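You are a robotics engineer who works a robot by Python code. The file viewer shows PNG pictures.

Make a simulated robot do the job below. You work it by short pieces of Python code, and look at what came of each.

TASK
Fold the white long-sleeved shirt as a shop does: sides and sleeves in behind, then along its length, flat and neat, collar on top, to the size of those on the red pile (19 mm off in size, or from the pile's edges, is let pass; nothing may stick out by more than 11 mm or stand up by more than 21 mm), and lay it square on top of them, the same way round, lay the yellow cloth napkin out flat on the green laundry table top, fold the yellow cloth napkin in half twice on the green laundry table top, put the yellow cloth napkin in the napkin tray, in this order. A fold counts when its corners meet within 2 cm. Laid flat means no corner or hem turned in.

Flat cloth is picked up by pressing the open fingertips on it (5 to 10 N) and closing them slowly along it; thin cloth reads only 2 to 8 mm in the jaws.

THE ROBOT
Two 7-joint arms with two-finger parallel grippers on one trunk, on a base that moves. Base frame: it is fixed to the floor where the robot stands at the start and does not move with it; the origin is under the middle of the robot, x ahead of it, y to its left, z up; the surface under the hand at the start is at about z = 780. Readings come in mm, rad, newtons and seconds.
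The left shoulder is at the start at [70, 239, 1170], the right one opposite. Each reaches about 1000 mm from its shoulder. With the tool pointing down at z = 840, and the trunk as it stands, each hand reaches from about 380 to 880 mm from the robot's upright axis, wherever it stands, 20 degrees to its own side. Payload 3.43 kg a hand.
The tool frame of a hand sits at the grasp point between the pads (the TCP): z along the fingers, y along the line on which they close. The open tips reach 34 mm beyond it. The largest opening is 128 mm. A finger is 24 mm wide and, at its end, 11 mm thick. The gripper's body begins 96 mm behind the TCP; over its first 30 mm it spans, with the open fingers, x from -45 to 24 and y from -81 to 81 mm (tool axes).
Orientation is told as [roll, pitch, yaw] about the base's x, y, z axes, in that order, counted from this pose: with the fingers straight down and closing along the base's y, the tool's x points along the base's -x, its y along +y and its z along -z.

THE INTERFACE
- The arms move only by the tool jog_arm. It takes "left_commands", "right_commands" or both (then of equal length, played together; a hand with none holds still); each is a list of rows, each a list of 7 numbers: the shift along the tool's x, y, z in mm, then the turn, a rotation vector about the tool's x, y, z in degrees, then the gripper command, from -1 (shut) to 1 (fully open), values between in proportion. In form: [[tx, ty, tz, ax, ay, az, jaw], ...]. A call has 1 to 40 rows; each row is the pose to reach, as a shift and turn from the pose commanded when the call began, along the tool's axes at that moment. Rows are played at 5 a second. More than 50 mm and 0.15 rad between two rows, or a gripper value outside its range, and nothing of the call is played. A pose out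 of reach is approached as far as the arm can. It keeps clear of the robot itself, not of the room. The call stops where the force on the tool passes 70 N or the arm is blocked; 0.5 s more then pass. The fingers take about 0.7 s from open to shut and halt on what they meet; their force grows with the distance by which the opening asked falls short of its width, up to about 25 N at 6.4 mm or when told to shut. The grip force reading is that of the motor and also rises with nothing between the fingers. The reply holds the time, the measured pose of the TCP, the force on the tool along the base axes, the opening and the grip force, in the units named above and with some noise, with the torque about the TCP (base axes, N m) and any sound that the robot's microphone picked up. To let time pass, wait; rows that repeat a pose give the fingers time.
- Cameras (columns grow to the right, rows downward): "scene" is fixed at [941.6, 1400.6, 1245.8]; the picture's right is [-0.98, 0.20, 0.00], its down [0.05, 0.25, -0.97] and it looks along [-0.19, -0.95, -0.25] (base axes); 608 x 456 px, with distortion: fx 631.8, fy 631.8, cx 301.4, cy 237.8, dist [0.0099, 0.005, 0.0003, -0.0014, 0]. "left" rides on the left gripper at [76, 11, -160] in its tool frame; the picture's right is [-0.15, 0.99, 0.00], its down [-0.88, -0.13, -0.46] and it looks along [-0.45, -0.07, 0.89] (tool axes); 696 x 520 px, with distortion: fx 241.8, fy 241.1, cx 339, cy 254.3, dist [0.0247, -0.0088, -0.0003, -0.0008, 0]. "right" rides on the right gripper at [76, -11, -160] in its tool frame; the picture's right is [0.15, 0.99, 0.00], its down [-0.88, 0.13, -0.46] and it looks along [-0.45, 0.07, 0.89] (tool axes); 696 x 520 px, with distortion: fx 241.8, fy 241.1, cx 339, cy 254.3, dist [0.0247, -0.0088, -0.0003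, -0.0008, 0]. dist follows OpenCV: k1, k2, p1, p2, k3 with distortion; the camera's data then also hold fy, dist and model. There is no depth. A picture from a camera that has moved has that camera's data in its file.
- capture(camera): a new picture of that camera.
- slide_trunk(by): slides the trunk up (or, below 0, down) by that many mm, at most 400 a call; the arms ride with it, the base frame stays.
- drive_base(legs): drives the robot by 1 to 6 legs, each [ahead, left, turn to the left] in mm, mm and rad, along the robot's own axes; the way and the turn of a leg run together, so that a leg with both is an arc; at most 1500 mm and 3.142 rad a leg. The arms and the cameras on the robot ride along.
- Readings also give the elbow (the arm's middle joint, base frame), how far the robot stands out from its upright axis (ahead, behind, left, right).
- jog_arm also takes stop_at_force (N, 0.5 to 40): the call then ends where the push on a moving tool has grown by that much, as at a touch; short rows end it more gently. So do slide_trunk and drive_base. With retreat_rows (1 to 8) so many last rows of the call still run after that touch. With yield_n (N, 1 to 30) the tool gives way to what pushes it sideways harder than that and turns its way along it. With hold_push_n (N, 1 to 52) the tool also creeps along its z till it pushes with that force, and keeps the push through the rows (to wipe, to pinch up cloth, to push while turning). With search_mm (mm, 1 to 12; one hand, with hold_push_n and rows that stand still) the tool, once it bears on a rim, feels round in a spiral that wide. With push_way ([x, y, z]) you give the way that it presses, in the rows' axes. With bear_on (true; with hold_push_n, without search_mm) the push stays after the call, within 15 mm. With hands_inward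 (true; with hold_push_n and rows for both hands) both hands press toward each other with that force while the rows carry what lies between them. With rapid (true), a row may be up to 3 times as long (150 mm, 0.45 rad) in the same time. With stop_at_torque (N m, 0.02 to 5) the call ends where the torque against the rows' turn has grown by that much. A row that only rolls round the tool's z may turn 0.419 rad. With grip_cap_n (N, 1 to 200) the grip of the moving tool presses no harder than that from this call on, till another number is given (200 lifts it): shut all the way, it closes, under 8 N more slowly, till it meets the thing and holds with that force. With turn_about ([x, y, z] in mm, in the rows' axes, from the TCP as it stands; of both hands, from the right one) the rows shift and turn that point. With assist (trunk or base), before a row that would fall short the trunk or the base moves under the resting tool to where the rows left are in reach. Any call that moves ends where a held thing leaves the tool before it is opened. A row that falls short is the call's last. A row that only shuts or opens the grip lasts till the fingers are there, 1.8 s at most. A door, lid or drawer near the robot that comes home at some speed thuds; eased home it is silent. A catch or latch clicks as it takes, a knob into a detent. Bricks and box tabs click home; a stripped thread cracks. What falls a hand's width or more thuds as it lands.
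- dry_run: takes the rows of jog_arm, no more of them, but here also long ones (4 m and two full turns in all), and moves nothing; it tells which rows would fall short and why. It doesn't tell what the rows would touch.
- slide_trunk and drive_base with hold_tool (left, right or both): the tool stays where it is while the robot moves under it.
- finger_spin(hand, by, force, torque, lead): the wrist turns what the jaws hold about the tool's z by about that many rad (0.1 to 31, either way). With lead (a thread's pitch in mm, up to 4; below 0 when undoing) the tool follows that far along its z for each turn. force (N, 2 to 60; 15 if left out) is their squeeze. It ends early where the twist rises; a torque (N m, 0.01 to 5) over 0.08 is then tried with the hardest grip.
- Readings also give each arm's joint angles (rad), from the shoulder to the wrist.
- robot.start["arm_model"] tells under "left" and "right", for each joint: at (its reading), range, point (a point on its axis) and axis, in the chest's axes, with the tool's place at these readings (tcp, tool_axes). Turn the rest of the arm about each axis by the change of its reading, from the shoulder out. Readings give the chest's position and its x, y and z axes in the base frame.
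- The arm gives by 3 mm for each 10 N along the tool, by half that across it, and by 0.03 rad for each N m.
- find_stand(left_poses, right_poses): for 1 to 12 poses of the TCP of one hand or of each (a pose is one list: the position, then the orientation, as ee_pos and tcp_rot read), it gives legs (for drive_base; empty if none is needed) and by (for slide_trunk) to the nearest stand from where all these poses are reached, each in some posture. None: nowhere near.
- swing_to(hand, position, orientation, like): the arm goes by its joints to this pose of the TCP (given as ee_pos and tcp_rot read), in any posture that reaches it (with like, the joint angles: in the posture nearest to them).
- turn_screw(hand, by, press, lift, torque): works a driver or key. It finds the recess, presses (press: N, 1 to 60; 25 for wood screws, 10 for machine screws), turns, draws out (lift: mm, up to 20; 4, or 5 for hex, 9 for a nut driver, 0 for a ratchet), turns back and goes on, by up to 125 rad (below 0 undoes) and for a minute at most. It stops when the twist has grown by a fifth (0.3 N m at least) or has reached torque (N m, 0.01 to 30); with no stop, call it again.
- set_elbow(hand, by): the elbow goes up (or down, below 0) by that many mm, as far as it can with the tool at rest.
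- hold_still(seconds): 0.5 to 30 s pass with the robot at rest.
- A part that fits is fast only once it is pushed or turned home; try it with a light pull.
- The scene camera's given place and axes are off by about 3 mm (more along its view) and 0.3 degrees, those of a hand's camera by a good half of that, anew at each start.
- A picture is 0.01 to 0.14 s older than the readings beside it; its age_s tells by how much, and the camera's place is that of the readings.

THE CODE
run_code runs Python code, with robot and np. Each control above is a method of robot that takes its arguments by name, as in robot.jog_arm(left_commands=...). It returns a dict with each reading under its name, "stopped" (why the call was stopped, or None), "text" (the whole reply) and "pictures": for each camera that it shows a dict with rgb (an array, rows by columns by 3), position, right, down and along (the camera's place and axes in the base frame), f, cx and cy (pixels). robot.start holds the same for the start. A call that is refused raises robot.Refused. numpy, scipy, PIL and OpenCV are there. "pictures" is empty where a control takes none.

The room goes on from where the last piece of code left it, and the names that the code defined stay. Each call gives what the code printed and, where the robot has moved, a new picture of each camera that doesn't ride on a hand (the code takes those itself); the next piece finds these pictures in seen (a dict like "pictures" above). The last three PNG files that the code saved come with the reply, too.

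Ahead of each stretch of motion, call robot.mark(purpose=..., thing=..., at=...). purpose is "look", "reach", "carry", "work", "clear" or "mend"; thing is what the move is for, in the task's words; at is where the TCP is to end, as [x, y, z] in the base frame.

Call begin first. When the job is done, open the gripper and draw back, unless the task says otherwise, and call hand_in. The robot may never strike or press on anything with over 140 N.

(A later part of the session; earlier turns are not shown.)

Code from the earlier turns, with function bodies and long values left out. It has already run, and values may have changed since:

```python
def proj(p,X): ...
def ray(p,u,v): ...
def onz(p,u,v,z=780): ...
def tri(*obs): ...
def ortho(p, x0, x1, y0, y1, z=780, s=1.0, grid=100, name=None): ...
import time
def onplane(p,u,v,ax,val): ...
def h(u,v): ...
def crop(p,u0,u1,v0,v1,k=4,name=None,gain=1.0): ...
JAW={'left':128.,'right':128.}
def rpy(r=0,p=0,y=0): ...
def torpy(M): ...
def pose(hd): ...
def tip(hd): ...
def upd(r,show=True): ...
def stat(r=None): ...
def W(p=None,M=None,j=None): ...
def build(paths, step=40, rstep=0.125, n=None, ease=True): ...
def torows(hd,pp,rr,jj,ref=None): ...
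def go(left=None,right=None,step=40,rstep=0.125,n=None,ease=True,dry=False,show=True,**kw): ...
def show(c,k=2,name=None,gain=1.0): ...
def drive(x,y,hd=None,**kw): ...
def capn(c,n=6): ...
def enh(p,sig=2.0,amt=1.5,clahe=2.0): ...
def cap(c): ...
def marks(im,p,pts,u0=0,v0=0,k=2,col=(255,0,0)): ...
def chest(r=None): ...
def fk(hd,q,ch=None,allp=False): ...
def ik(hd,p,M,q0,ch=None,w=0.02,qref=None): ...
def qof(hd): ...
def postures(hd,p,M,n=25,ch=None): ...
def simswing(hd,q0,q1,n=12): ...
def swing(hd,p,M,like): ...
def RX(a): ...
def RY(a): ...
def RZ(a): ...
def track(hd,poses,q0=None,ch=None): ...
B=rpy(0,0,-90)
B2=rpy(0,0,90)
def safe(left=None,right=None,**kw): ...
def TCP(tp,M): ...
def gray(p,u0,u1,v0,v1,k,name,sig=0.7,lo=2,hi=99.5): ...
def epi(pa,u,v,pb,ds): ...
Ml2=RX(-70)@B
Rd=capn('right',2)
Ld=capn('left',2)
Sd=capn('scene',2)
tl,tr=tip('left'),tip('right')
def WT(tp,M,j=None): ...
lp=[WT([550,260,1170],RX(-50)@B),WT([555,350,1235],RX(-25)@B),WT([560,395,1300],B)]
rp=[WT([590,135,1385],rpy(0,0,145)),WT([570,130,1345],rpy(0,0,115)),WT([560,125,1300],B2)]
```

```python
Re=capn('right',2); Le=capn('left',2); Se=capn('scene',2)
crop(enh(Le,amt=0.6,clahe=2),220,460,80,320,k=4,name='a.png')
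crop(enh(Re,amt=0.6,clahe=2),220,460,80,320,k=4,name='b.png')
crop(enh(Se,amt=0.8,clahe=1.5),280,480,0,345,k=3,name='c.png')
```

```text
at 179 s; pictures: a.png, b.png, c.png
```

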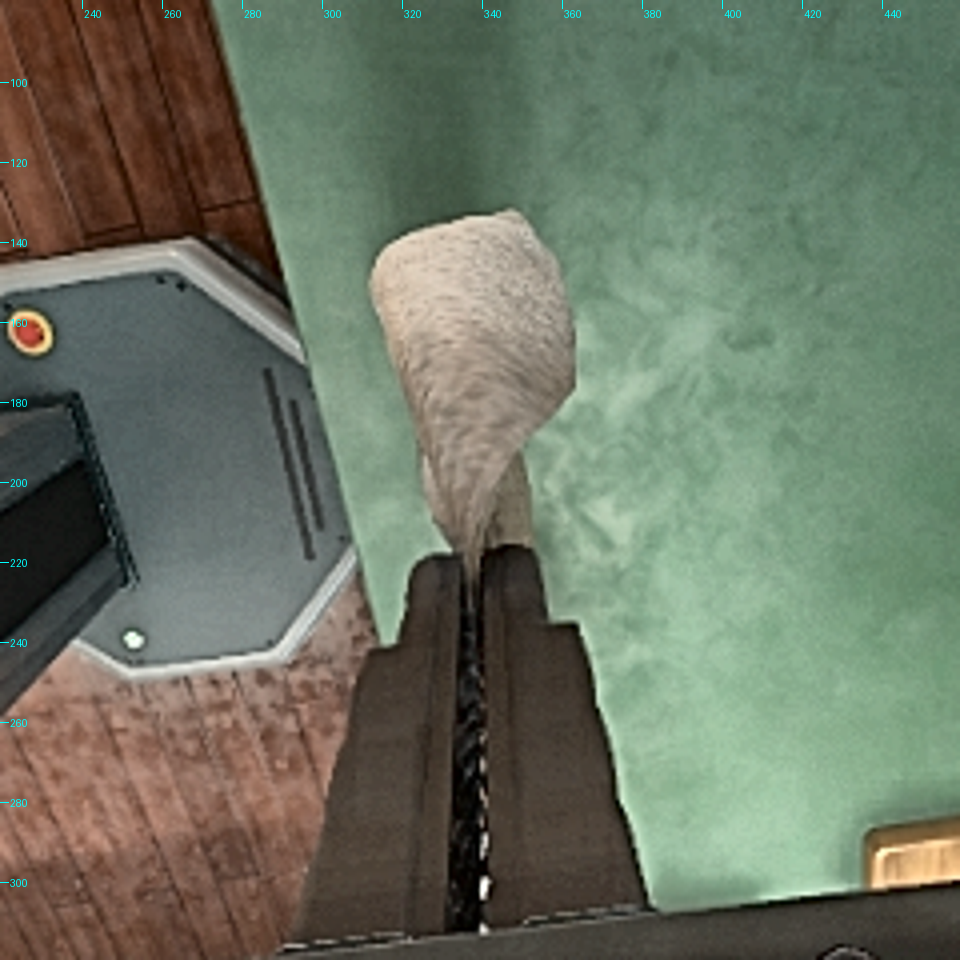

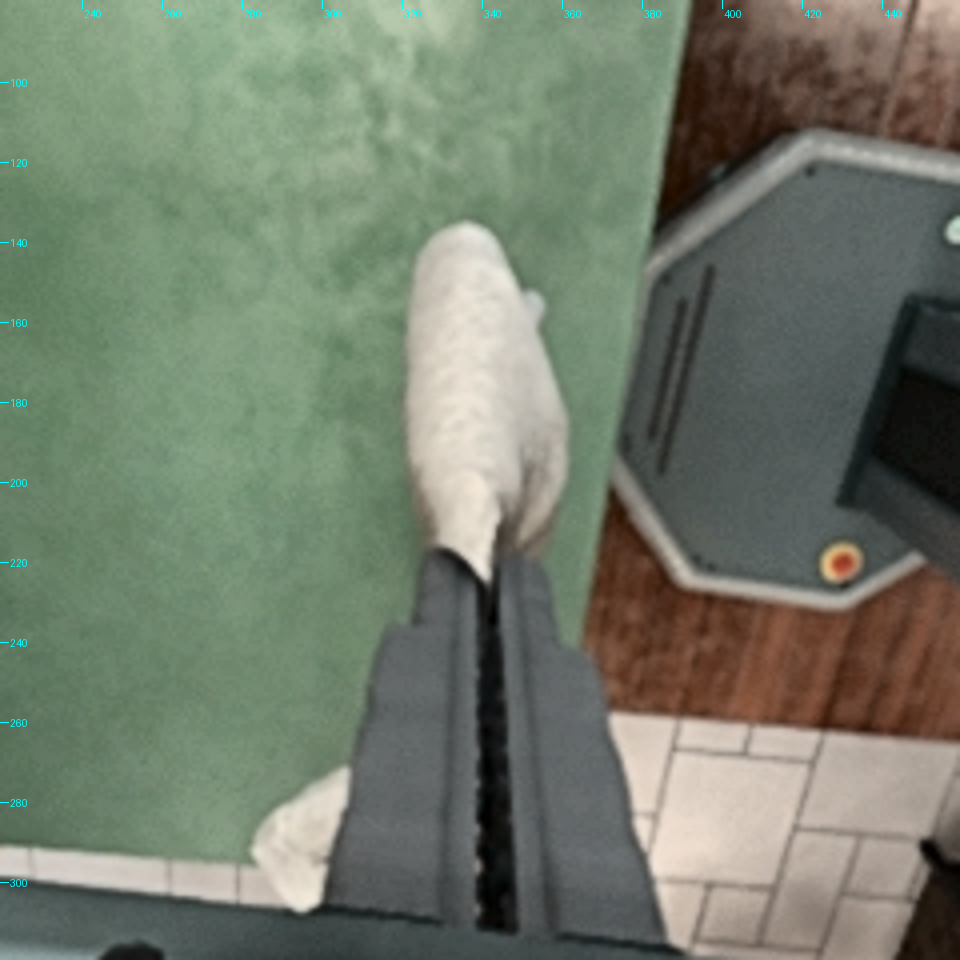

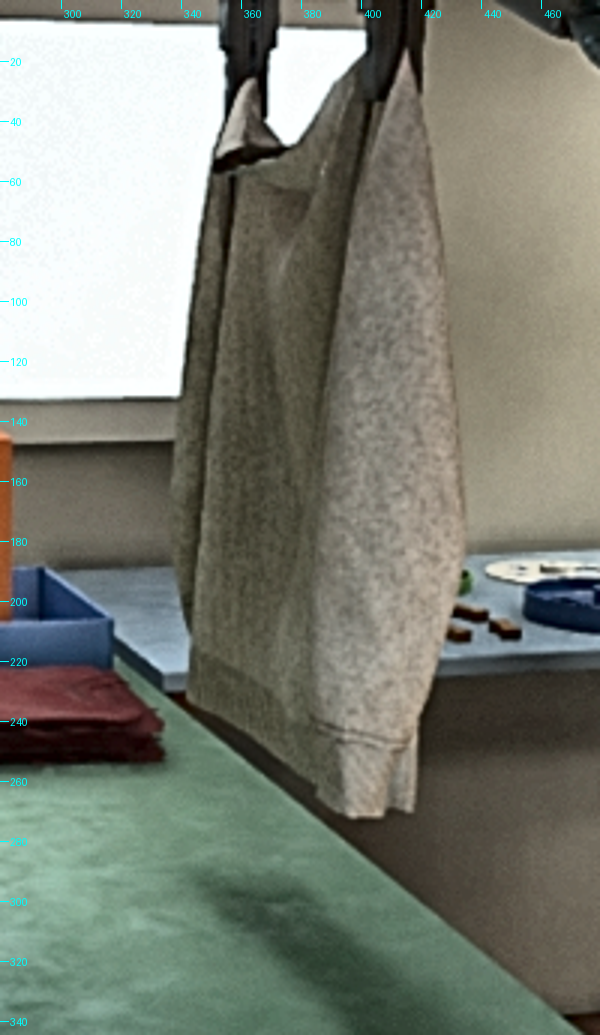

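```python
TH=2.5
ex=RZ(TH)@[1,0,0]; ey=RZ(TH)@[0,1,0]
O=np.array([447.,262,780])   # table edge point on the shirt's centre line
def T(a,b,z): return O+a*ex+b*ey+[0,0,z]
BL=RZ(TH)@B; BR=RZ(TH)@B2
robot.mark(purpose='carry',thing='white long-sleeved shirt (lay it face down)',at=T(350,0,44).tolist())
drive(25,245,np.radians(TH))
safe(left=WT(T(-45,141,500),BL),right=WT(T(-45,-141,500),BR),step=25)
upd(robot.slide_trunk(by=-200))
pts=[(-40,200),(40,130),(200,85),(315,55)]
go(left=[WT(T(a,141,z),BL) for a,z in pts+[(355,8)]],right=[WT(T(a,-141,z),BR) for a,z in pts+[(355,8)]],dry=True)
```

```text
t 181.3 stopped: None base [28.1, 241.2, 0.042] chestz 1403.7
  left [474.0, 455.9, 1334.3] [0.0, 0.2, -87.3] F [1.1, -0.6, -1.2] open 2.8 gf 25.4 elb [376.3, 780.3, 1525.0]
  right [485.0, 187.7, 1334.1] [0.2, -0.1, 92.7] F [0.4, -0.3, -1.0] open 2.7 gf 24.8 elb [444.1, -146.2, 1619.4]
dry 6 every row is in reach
t 184.4 stopped: None base [28.0, 241.1, 0.042] chestz 1403.1
  left [394.1, 404.9, 1314.9] [0.2, 0.1, -87.2] F [-0.4, -0.2, -0.7] open 2.8 gf 25.6 elb [403.9, 738.5, 1541.4]
  right [407.6, 122.2, 1316.4] [-0.1, -0.1, 92.9] F [-0.4, -0.4, -0.4] open 2.7 gf 24.9 elb [410.9, -210.2, 1610.6]
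  > left joints allow a turn about the tool's z of: [3.316, -3.491]
  > right joints allow a turn about the tool's z of: [3.491, -3.316]
t 187.5 stopped: None base [28.0, 241.2, 0.042] chestz 1204.8
  left [392.8, 404.9, 1114.9] [0.3, 0.2, -87.2] F [0.4, -0.2, -0.5] open 2.8 gf 24.8 elb [405.8, 740.7, 1344.1]
  right [405.9, 122.3, 1116.9] [-0.1, -0.1, 92.7] F [0.5, 0.3, -1.1] open 2.7 gf 24.9 elb [413.2, -210.0, 1413.5]
dry 15 every row is in reach
at 188 s; pictures: scene
```

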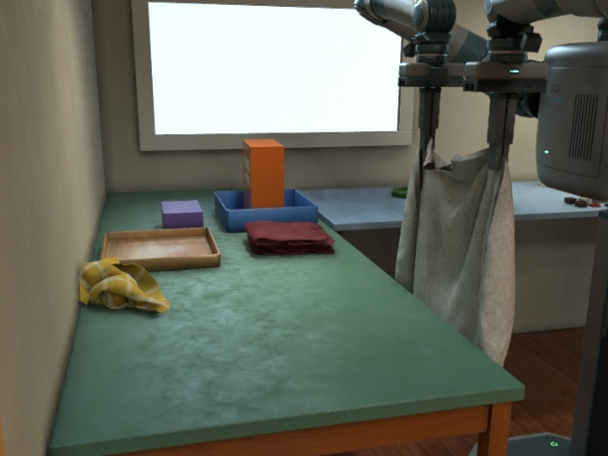

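```python
safe(left=[WT(T(a,142,z),BL) for a,z in pts],right=[WT(T(a,-142,z),BR) for a,z in pts],step=25)
Re=capn('right',2); Le=capn('left',2); Se=capn('scene',2)
crop(enh(Se,amt=0.8,clahe=1.5),200,540,200,420,k=4,name='c.png')
ortho(enh(Le,amt=0.6,clahe=1.5),330,950,-50,620,z=790,s=1.6,grid=50,name='a.png')
ortho(enh(Re,amt=0.6,clahe=1.5),330,950,-100,570,z=790,s=1.6,grid=50,name='b.png')
```

```text
dry 21 every row is in reach
t 193.0 stopped: None base [28.0, 241.2, 0.042] chestz 1203.4
  left [756.2, 415.7, 866.8] [-0.1, -0.2, -87.7] F [-0.8, 0.5, -0.3] open 2.8 gf 24.9 elb [492.3, 621.1, 1170.4]
  right [768.6, 134.0, 865.0] [-0.3, 0.1, 92.4] F [0.8, 0.2, -0.9] open 2.7 gf 24.6 elb [525.8, -88.3, 1210.9]
  > left joints allow a turn about the tool's z of: [2.094, -3.665]
  > right joints allow a turn about the tool's z of: [3.84, -2.094]
at 194 s; pictures: scene, c.png, a.png, b.png
```

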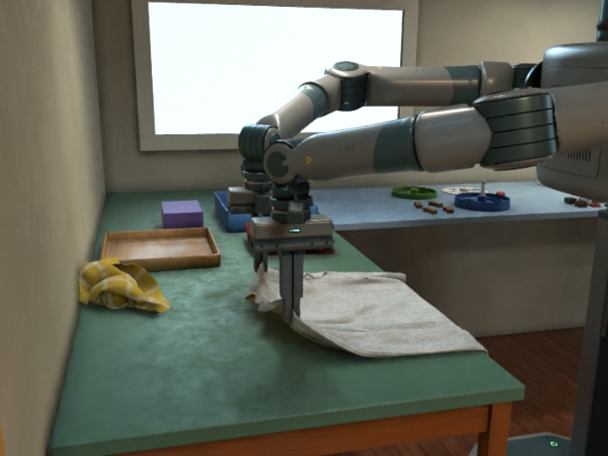

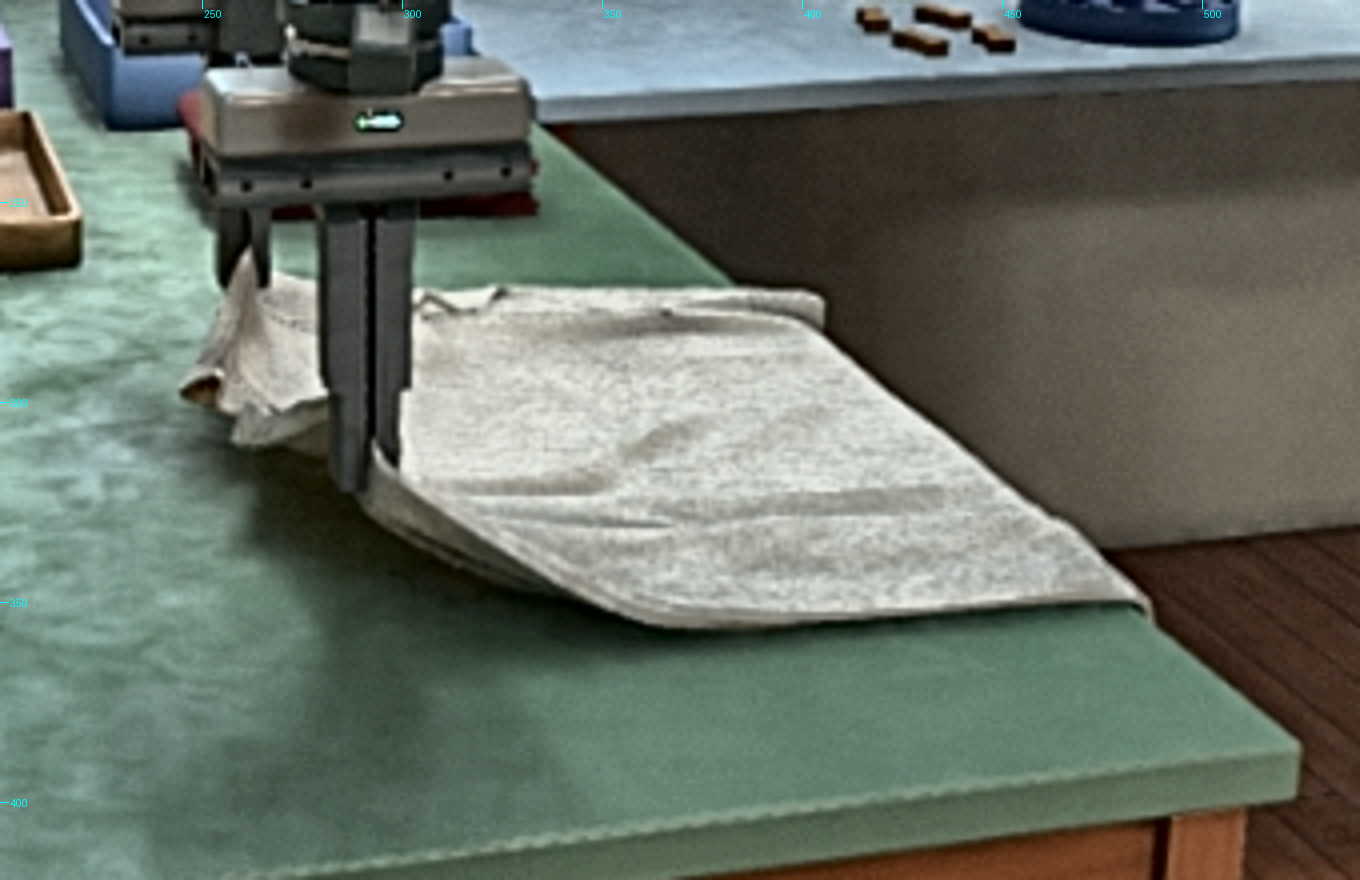

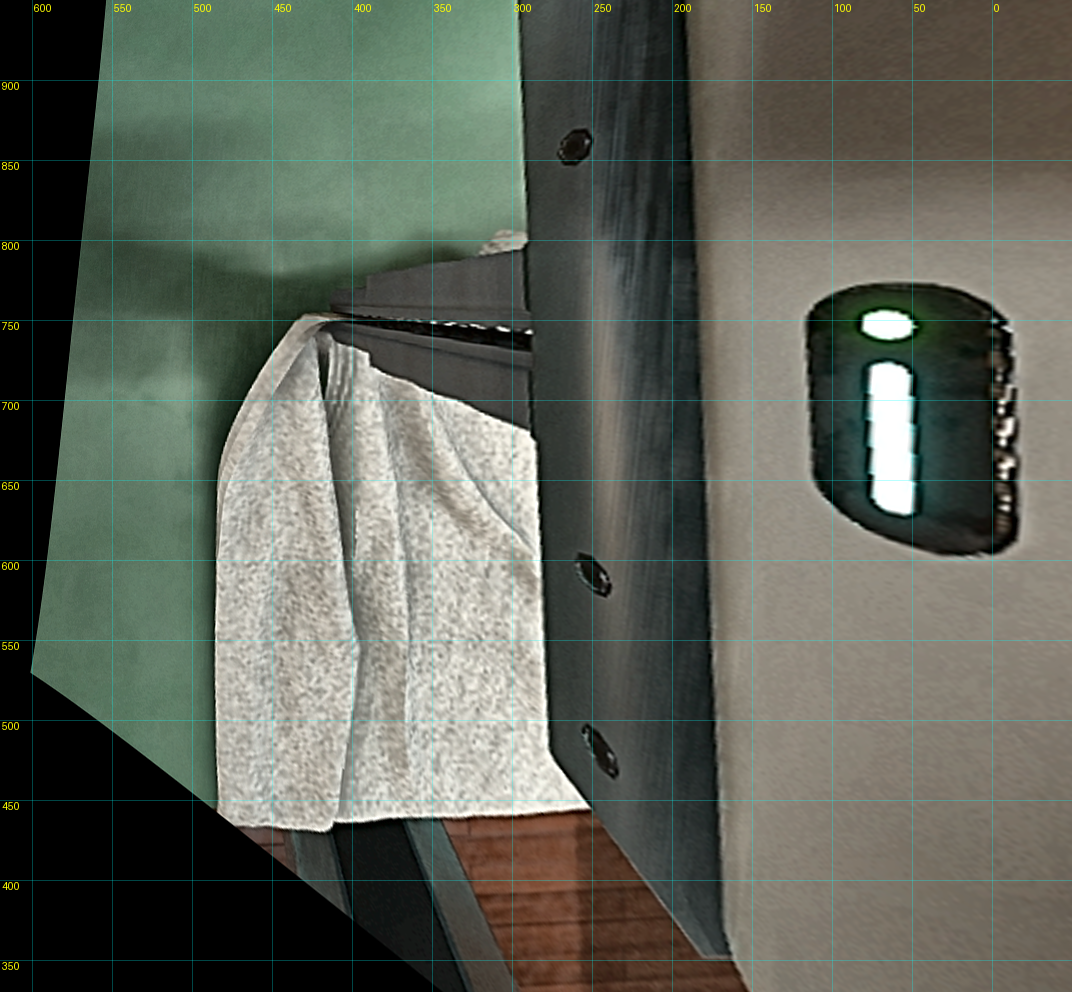

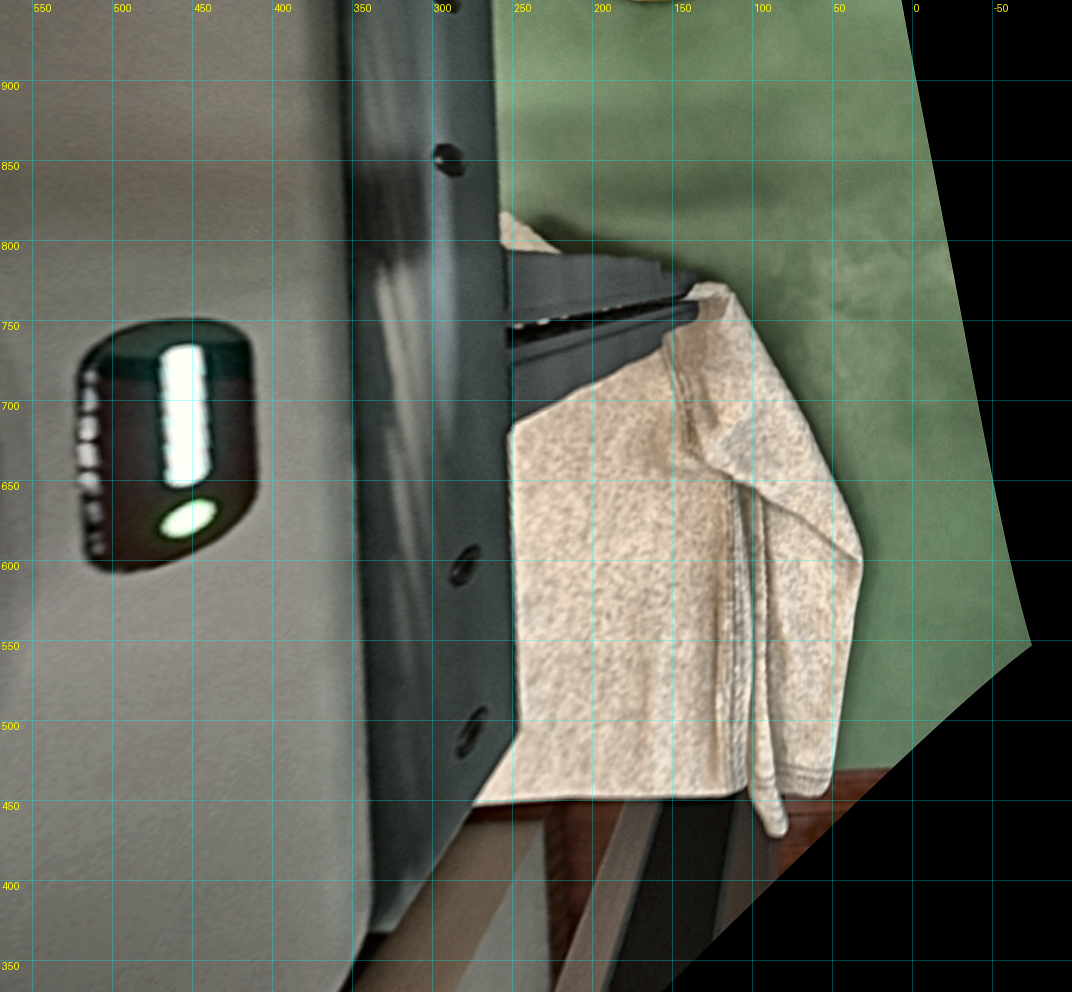

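```python
robot.mark(purpose='carry',thing='white long-sleeved shirt (lay it face down)',at=T(400,0,42).tolist())
upd(robot.drive_base(legs=[[75,0,0]]))
safe(left=[WT(T(402,143,35),BL),WT(T(402,143,9),BL)],right=[WT(T(398,-143,35),BR),WT(T(398,-143,9),BR)],step=12)
Re=capn('right',2); Le=capn('left',2); Se=capn('scene',2)
crop(enh(Se,amt=0.8,clahe=1.5),170,510,200,420,k=4,name='c.png')
```

```text
t 195.8 stopped: None base [106.2, 247.8, 0.044] chestz 1205.2
  left [831.5, 419.2, 867.3] [-0.1, -0.2, -87.7] F [-0.5, 0.4, 0.0] open 2.8 gf 25.2 elb [570.5, 628.8, 1175.1]
  right [843.5, 136.4, 866.0] [-0.3, 0.1, 92.4] F [-1.1, -0.4, -1.0] open 2.7 gf 24.9 elb [604.0, -83.8, 1209.3]
dry 5 every row is in reach
t 197.3 stopped: None base [106.2, 247.8, 0.044] chestz 1205.2
  left [841.5, 420.9, 823.7] [0.2, 0.0, -87.7] F [0.3, -0.6, 0.2] open 2.8 gf 25.7 elb [571.1, 614.0, 1144.7]
  right [850.7, 137.3, 823.7] [0.1, 0.1, 92.4] F [0.0, -0.1, 0.2] open 2.7 gf 25.0 elb [603.7, -71.8, 1177.9]
  > left joints allow a turn about the tool's z of: [2.094, -3.84]
  > right joints allow a turn about the tool's z of: [4.014, -2.094]
at 197 s; pictures: scene, c.png
```

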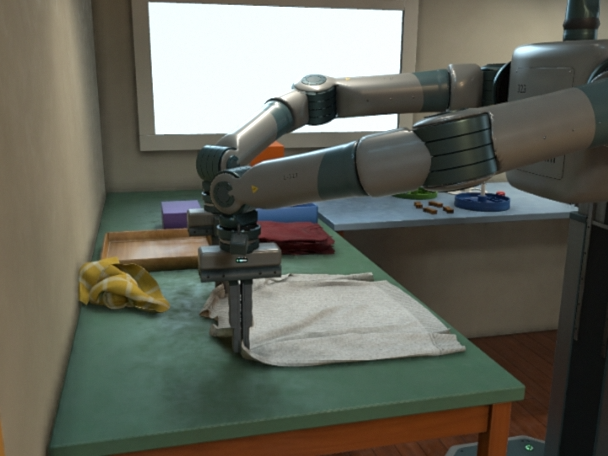

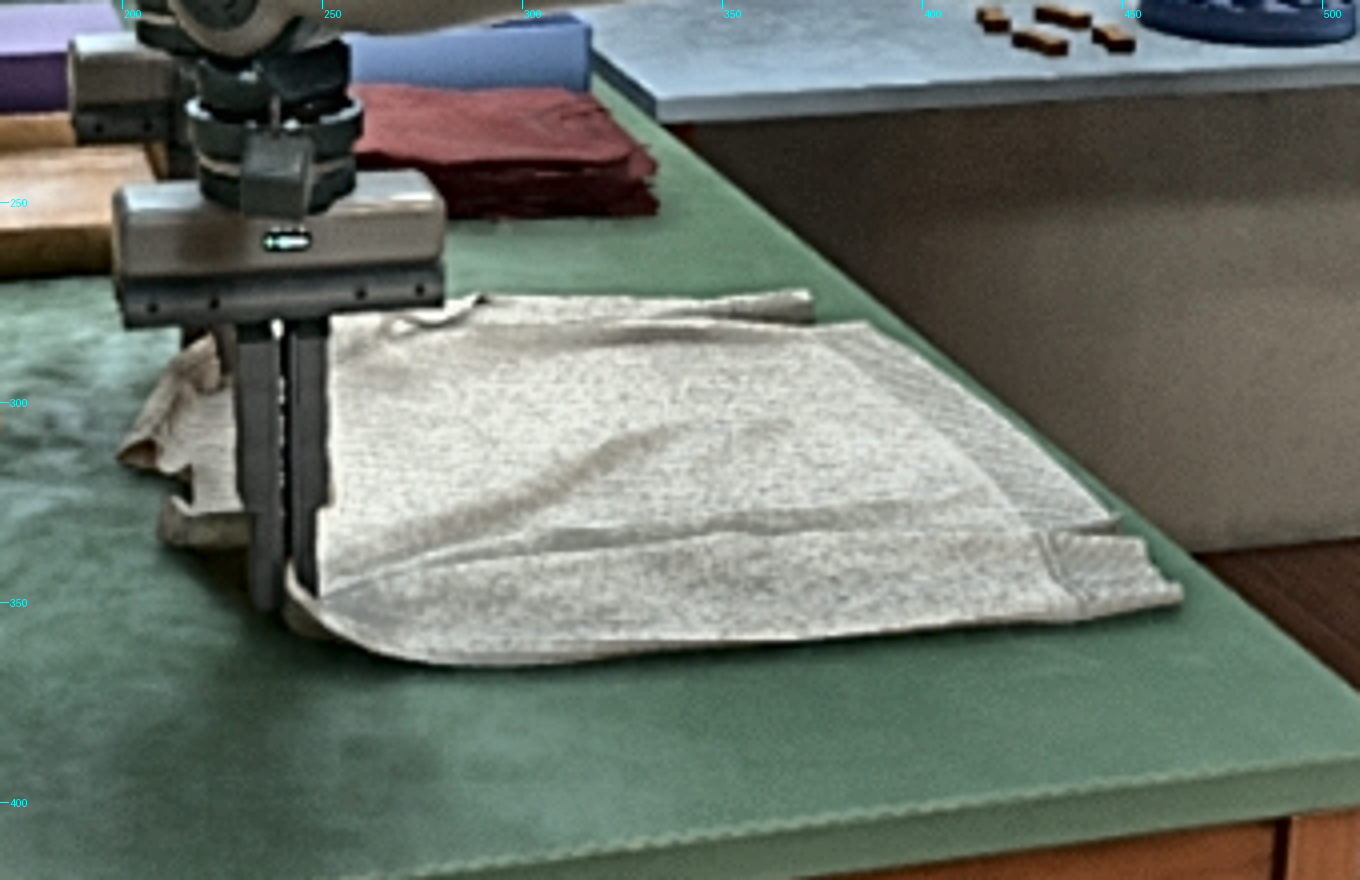

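```python
robot.mark(purpose='clear',thing='white long-sleeved shirt (right shoulder)',at=[670,270,1120])
go(right=W(j=30),n=2,show=False)
safe(right=[W([852,137,890],BR,40),W([780,180,1040],BR,100),W([670,280,1120],BR,128)],step=35)
Rf=capn('right',4)
ortho(enh(Rf,amt=0.8,clahe=1.5),400,960,-20,560,z=785,s=2,grid=50,name='a.png')
```

```text
dry 13 every row is in reach
t 201.6 stopped: None base [106.2, 247.8, 0.044] chestz 1204.2
  left [841.8, 421.2, 823.5] [0.2, 0.0, -87.7] F [0.0, 0.1, 1.3] open 2.8 gf 25.3 elb [569.1, 613.4, 1142.6]
  right [669.8, 282.0, 1120.4] [-0.1, -0.2, 92.4] F [-0.7, -1.0, 0.1] open 125.8 gf 0.0 elb [567.5, -45.3, 1387.7]
  > right joints allow a turn about the tool's z of: [3.84, -2.793]
at 202 s; pictures: scene, a.png
```

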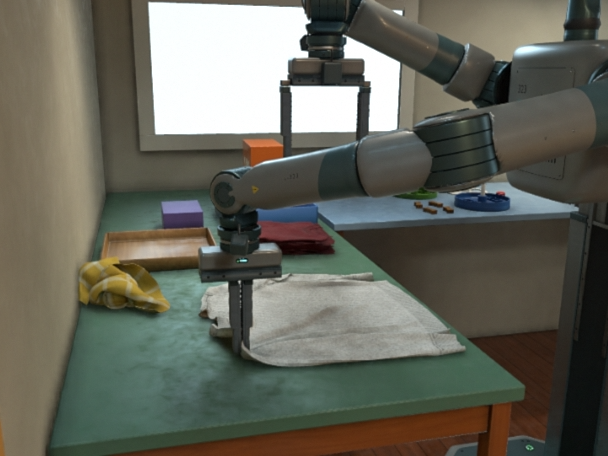

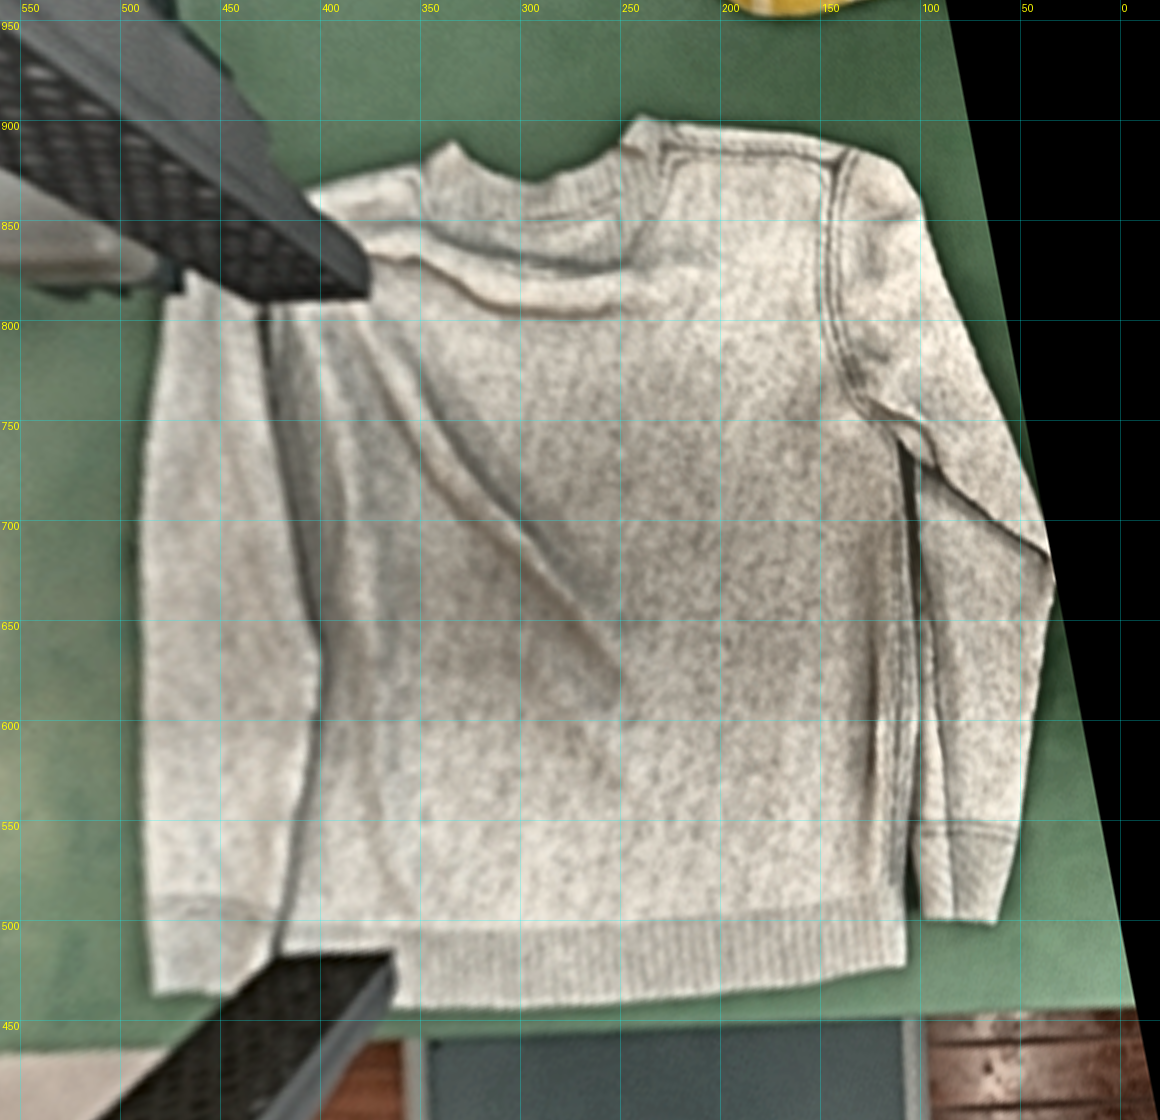

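```python
robot.mark(purpose='reach',thing='white long-sleeved shirt (left cuff)',at=[477,472,820])
go(left=W(j=30),n=2,show=False)
lp=[W([843,422,890],BL,36),W([760,520,1010],BL,60),W([580,650,1000],BL,100)]
rp=[W([640,300,1100],B2,110),W([540,380,1000],B2,70),W([477,470,890],B2,38)]
safe(left=lp,right=rp,step=35)
Rg=capn('right',3); Lg=capn('left',3)
ortho(enh(Rg,amt=0.8,clahe=1.5),400,700,300,560,z=785,s=4,grid=20,name='a.png')
ortho(enh(Lg,amt=0.8,clahe=1.5),400,960,200,600,z=785,s=2,grid=50,name='b.png')
```

```text
dry 15 every row is in reach
t 207.4 stopped: None base [106.2, 247.8, 0.044] chestz 1203.3
  left [580.5, 649.7, 999.4] [0.0, 0.0, -87.0] F [0.2, 0.3, 0.0] open 99.5 gf 0.1 elb [335.5, 883.6, 1233.1]
  right [478.4, 466.9, 886.3] [-0.2, 0.3, 90.2] F [-0.9, 0.0, -0.2] open 37.7 gf 0.1 elb [573.2, 178.8, 1278.1]
  > left joints allow a turn about the tool's z of: [2.269, -3.665]
  > right joints allow a turn about the tool's z of: [2.618, -3.316]
at 207 s; pictures: scene, a.png, b.png
```

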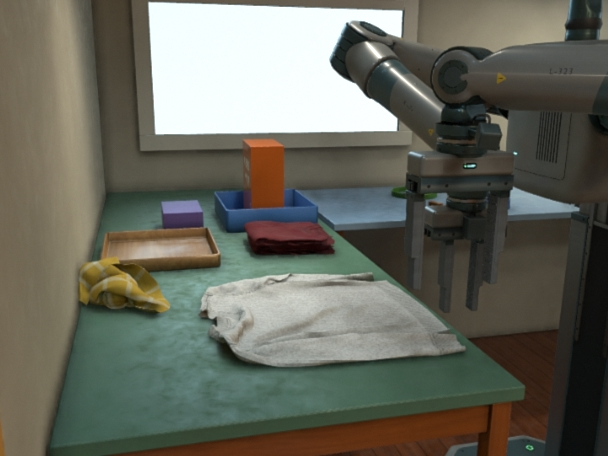

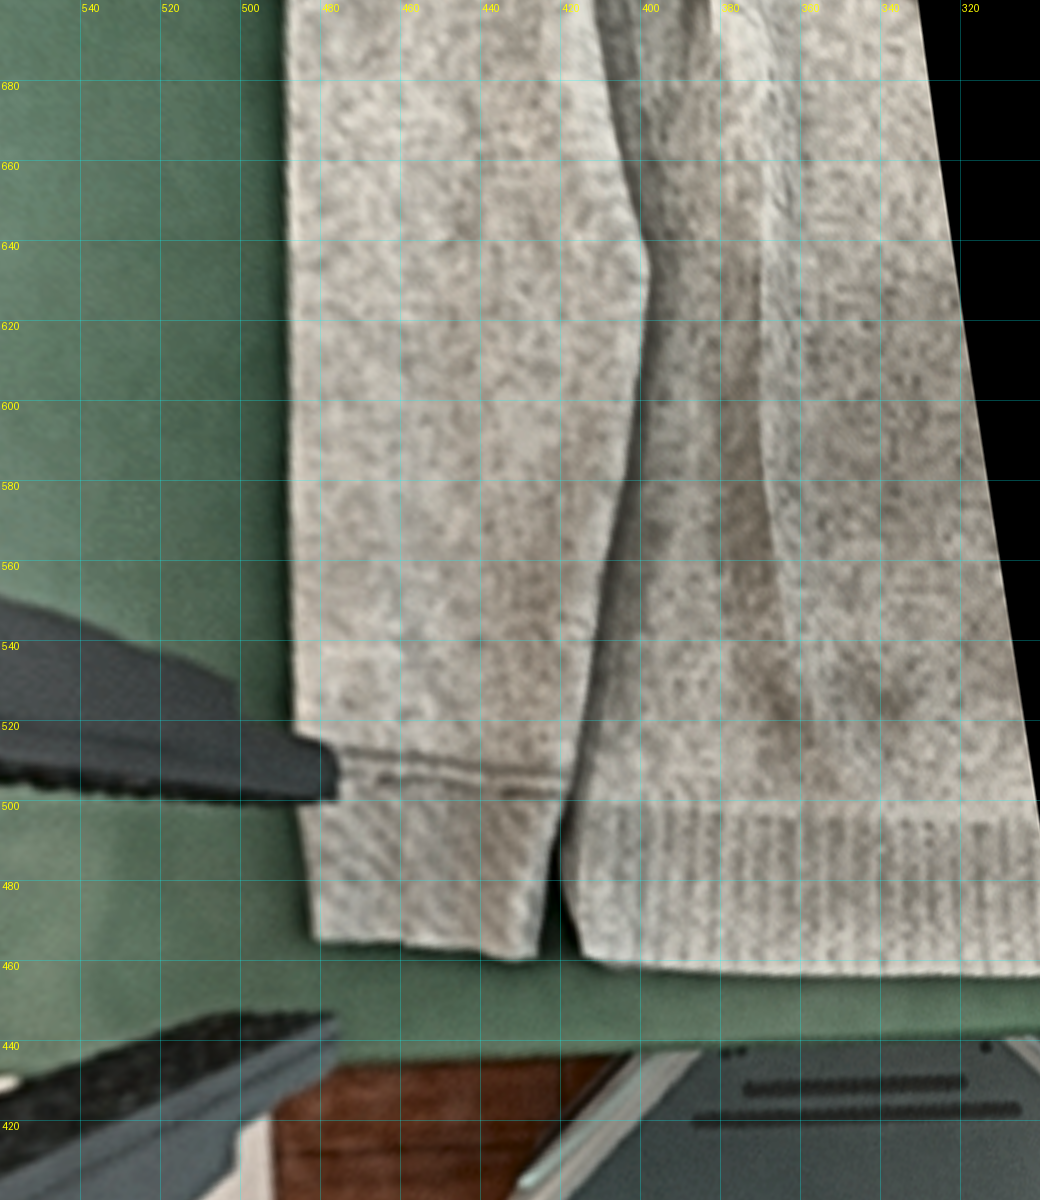

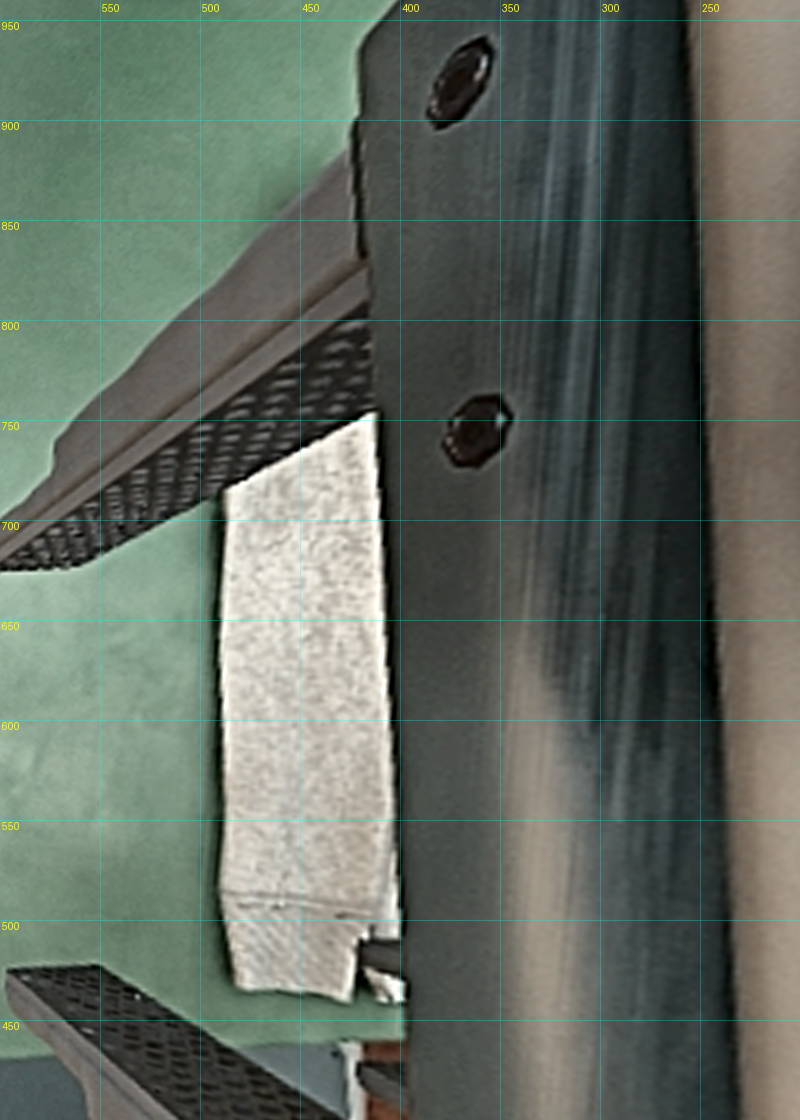

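```python
def touch(hd,dz=14,f=3.0,show=False):
    p,M=pose(hd)
    return go(**{hd:W(p+[0,0,-dz],M)},n=int(np.ceil(dz/3)),ease=False,stop_at_force=f,show=show)
def pinch(hd,push=7,n=7,shift=0,**kw):
    j0=JAW[hd]; rows=[[0,0,0,0,0,0,j0/64-1]]
    for i in range(1,n+1): rows.append([0,shift*i/n,0,0,0,0,j0*(1-i/n)/64-1])
    rows.append(rows[-1])
    r=robot.jog_arm(**{hd+'_commands':rows},hold_push_n=push,**kw); JAW[hd]=0.
    return upd(r)
robot.mark(purpose='reach',thing='white long-sleeved shirt (left cuff)',at=[477,454,815])
go(right=WT([477,454,792],B2,36),step=25,show=False)
touch('right',show=True); print(tip('right'))
pinch('right'); print(tip('right'))
Rg=capn('right',2); crop(enh(Rg,amt=0.6,clahe=1.5),220,460,80,320,k=4,name='a.png')
crop(enh(cap('scene'),amt=0.8,clahe=1.5),380,520,280,390,k=7,name='c.png')
```

```text
t 210.5 stopped: stopped in row 5 (right hand): the force on the tool changed by as much as was asked; the commanded pose now lies on the row's line, as far along as the tool got base [106.2, 247.8, 0.044] chestz 1204.0
  left [580.3, 650.1, 999.2] [0.0, -0.1, -87.0] F [-0.5, -0.6, 0.0] open 99.5 gf 0.1 elb [335.2, 881.9, 1232.0]
  right [475.4, 455.9, 816.7] [-0.1, -0.1, 90.1] F [-0.9, -0.2, 0.6] open 36.1 gf 0.1 elb [584.5, 166.5, 1196.9]
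  > right joints allow a turn about the tool's z of: [2.793, -3.316]
  > stopped in row 5 (right hand): the force on the tool changed by as much as was asked; the commanded pose now lies on the row's line, as far along as the tool got
[475.5 456.  782.7]
t 222.6 stopped: None base [106.2, 247.8, 0.044] chestz 1204.1
  left [580.1, 649.7, 999.3] [0.0, 0.0, -87.0] F [-0.6, -0.4, 0.3] open 99.5 gf 0.1 elb [335.2, 881.9, 1232.0]
  right [476.4, 455.6, 815.8] [-0.1, -0.2, 89.8] F [0.5, -1.1, 6.5] open 4.9 gf 7.4 elb [584.9, 164.9, 1198.6]
  > right joints allow a turn about the tool's z of: [2.793, -3.491]
[476.4 455.7 781.8]
at 223 s; pictures: scene, a.png, c.png
```

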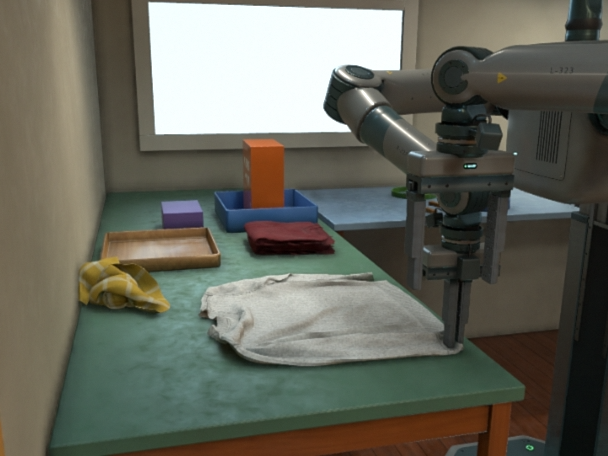

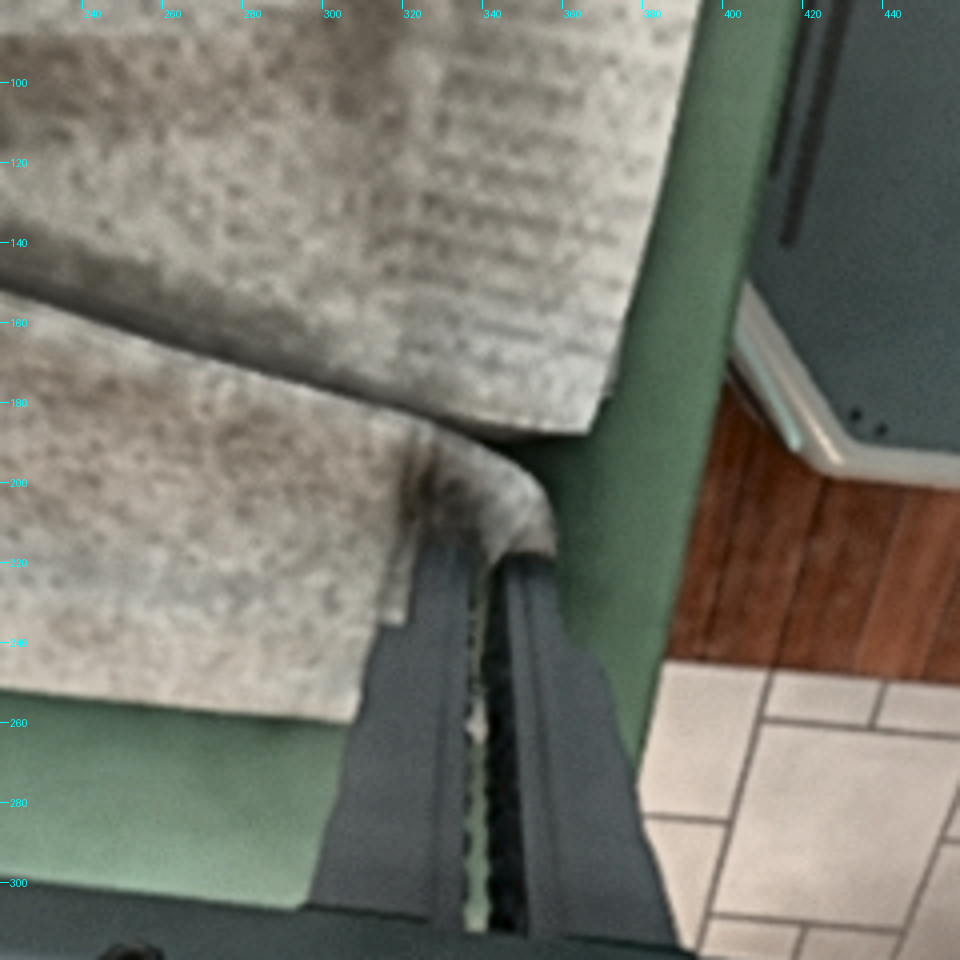

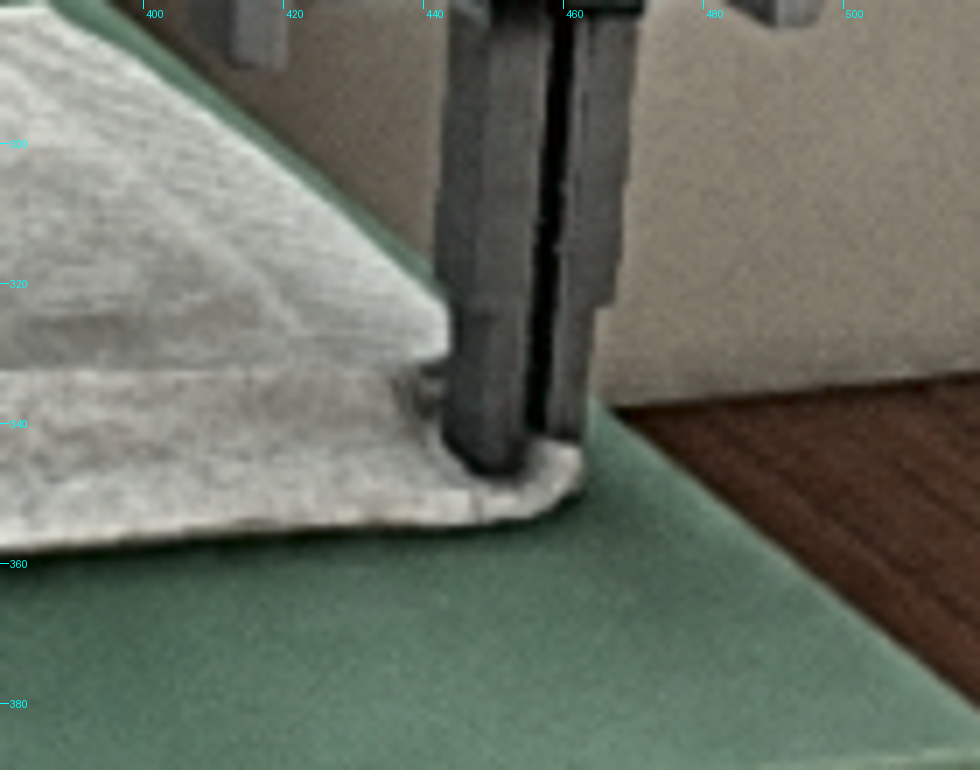

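```python
robot.mark(purpose='work',thing='white long-sleeved shirt (left sleeve)',at=[720,430,1114])
safe(right=[WT([490,456,840],B2),WT([560,452,960],rpy(0,0,80)),WT([650,445,1040],rpy(0,0,60)),WT([730,435,1075],rpy(0,0,45))],step=28)
Sg=capn('scene',2); crop(enh(Sg,amt=0.8,clahe=1.5),170,510,80,420,k=3,name='c.png')
Rg=capn('right',3)
ortho(enh(Rg,amt=0.8,clahe=1.5),400,960,100,600,z=785,s=2,grid=50,name='a.png')
```

```text
dry 16 every row is in reach
t 226.3 stopped: None base [106.2, 247.8, 0.044] chestz 1201.9
  left [580.3, 649.9, 999.2] [0.0, 0.0, -87.0] F [0.2, 0.3, -0.1] open 99.5 gf 0.0 elb [335.2, 881.9, 1232.0]
  right [729.0, 435.0, 1107.2] [0.1, 0.2, 45.3] F [0.3, -0.2, 0.3] open 4.7 gf 6.3 elb [570.8, 128.2, 1334.0]
  > right joints allow a turn about the tool's z of: [2.793, -3.316]
at 227 s; pictures: scene, c.png, a.png
```

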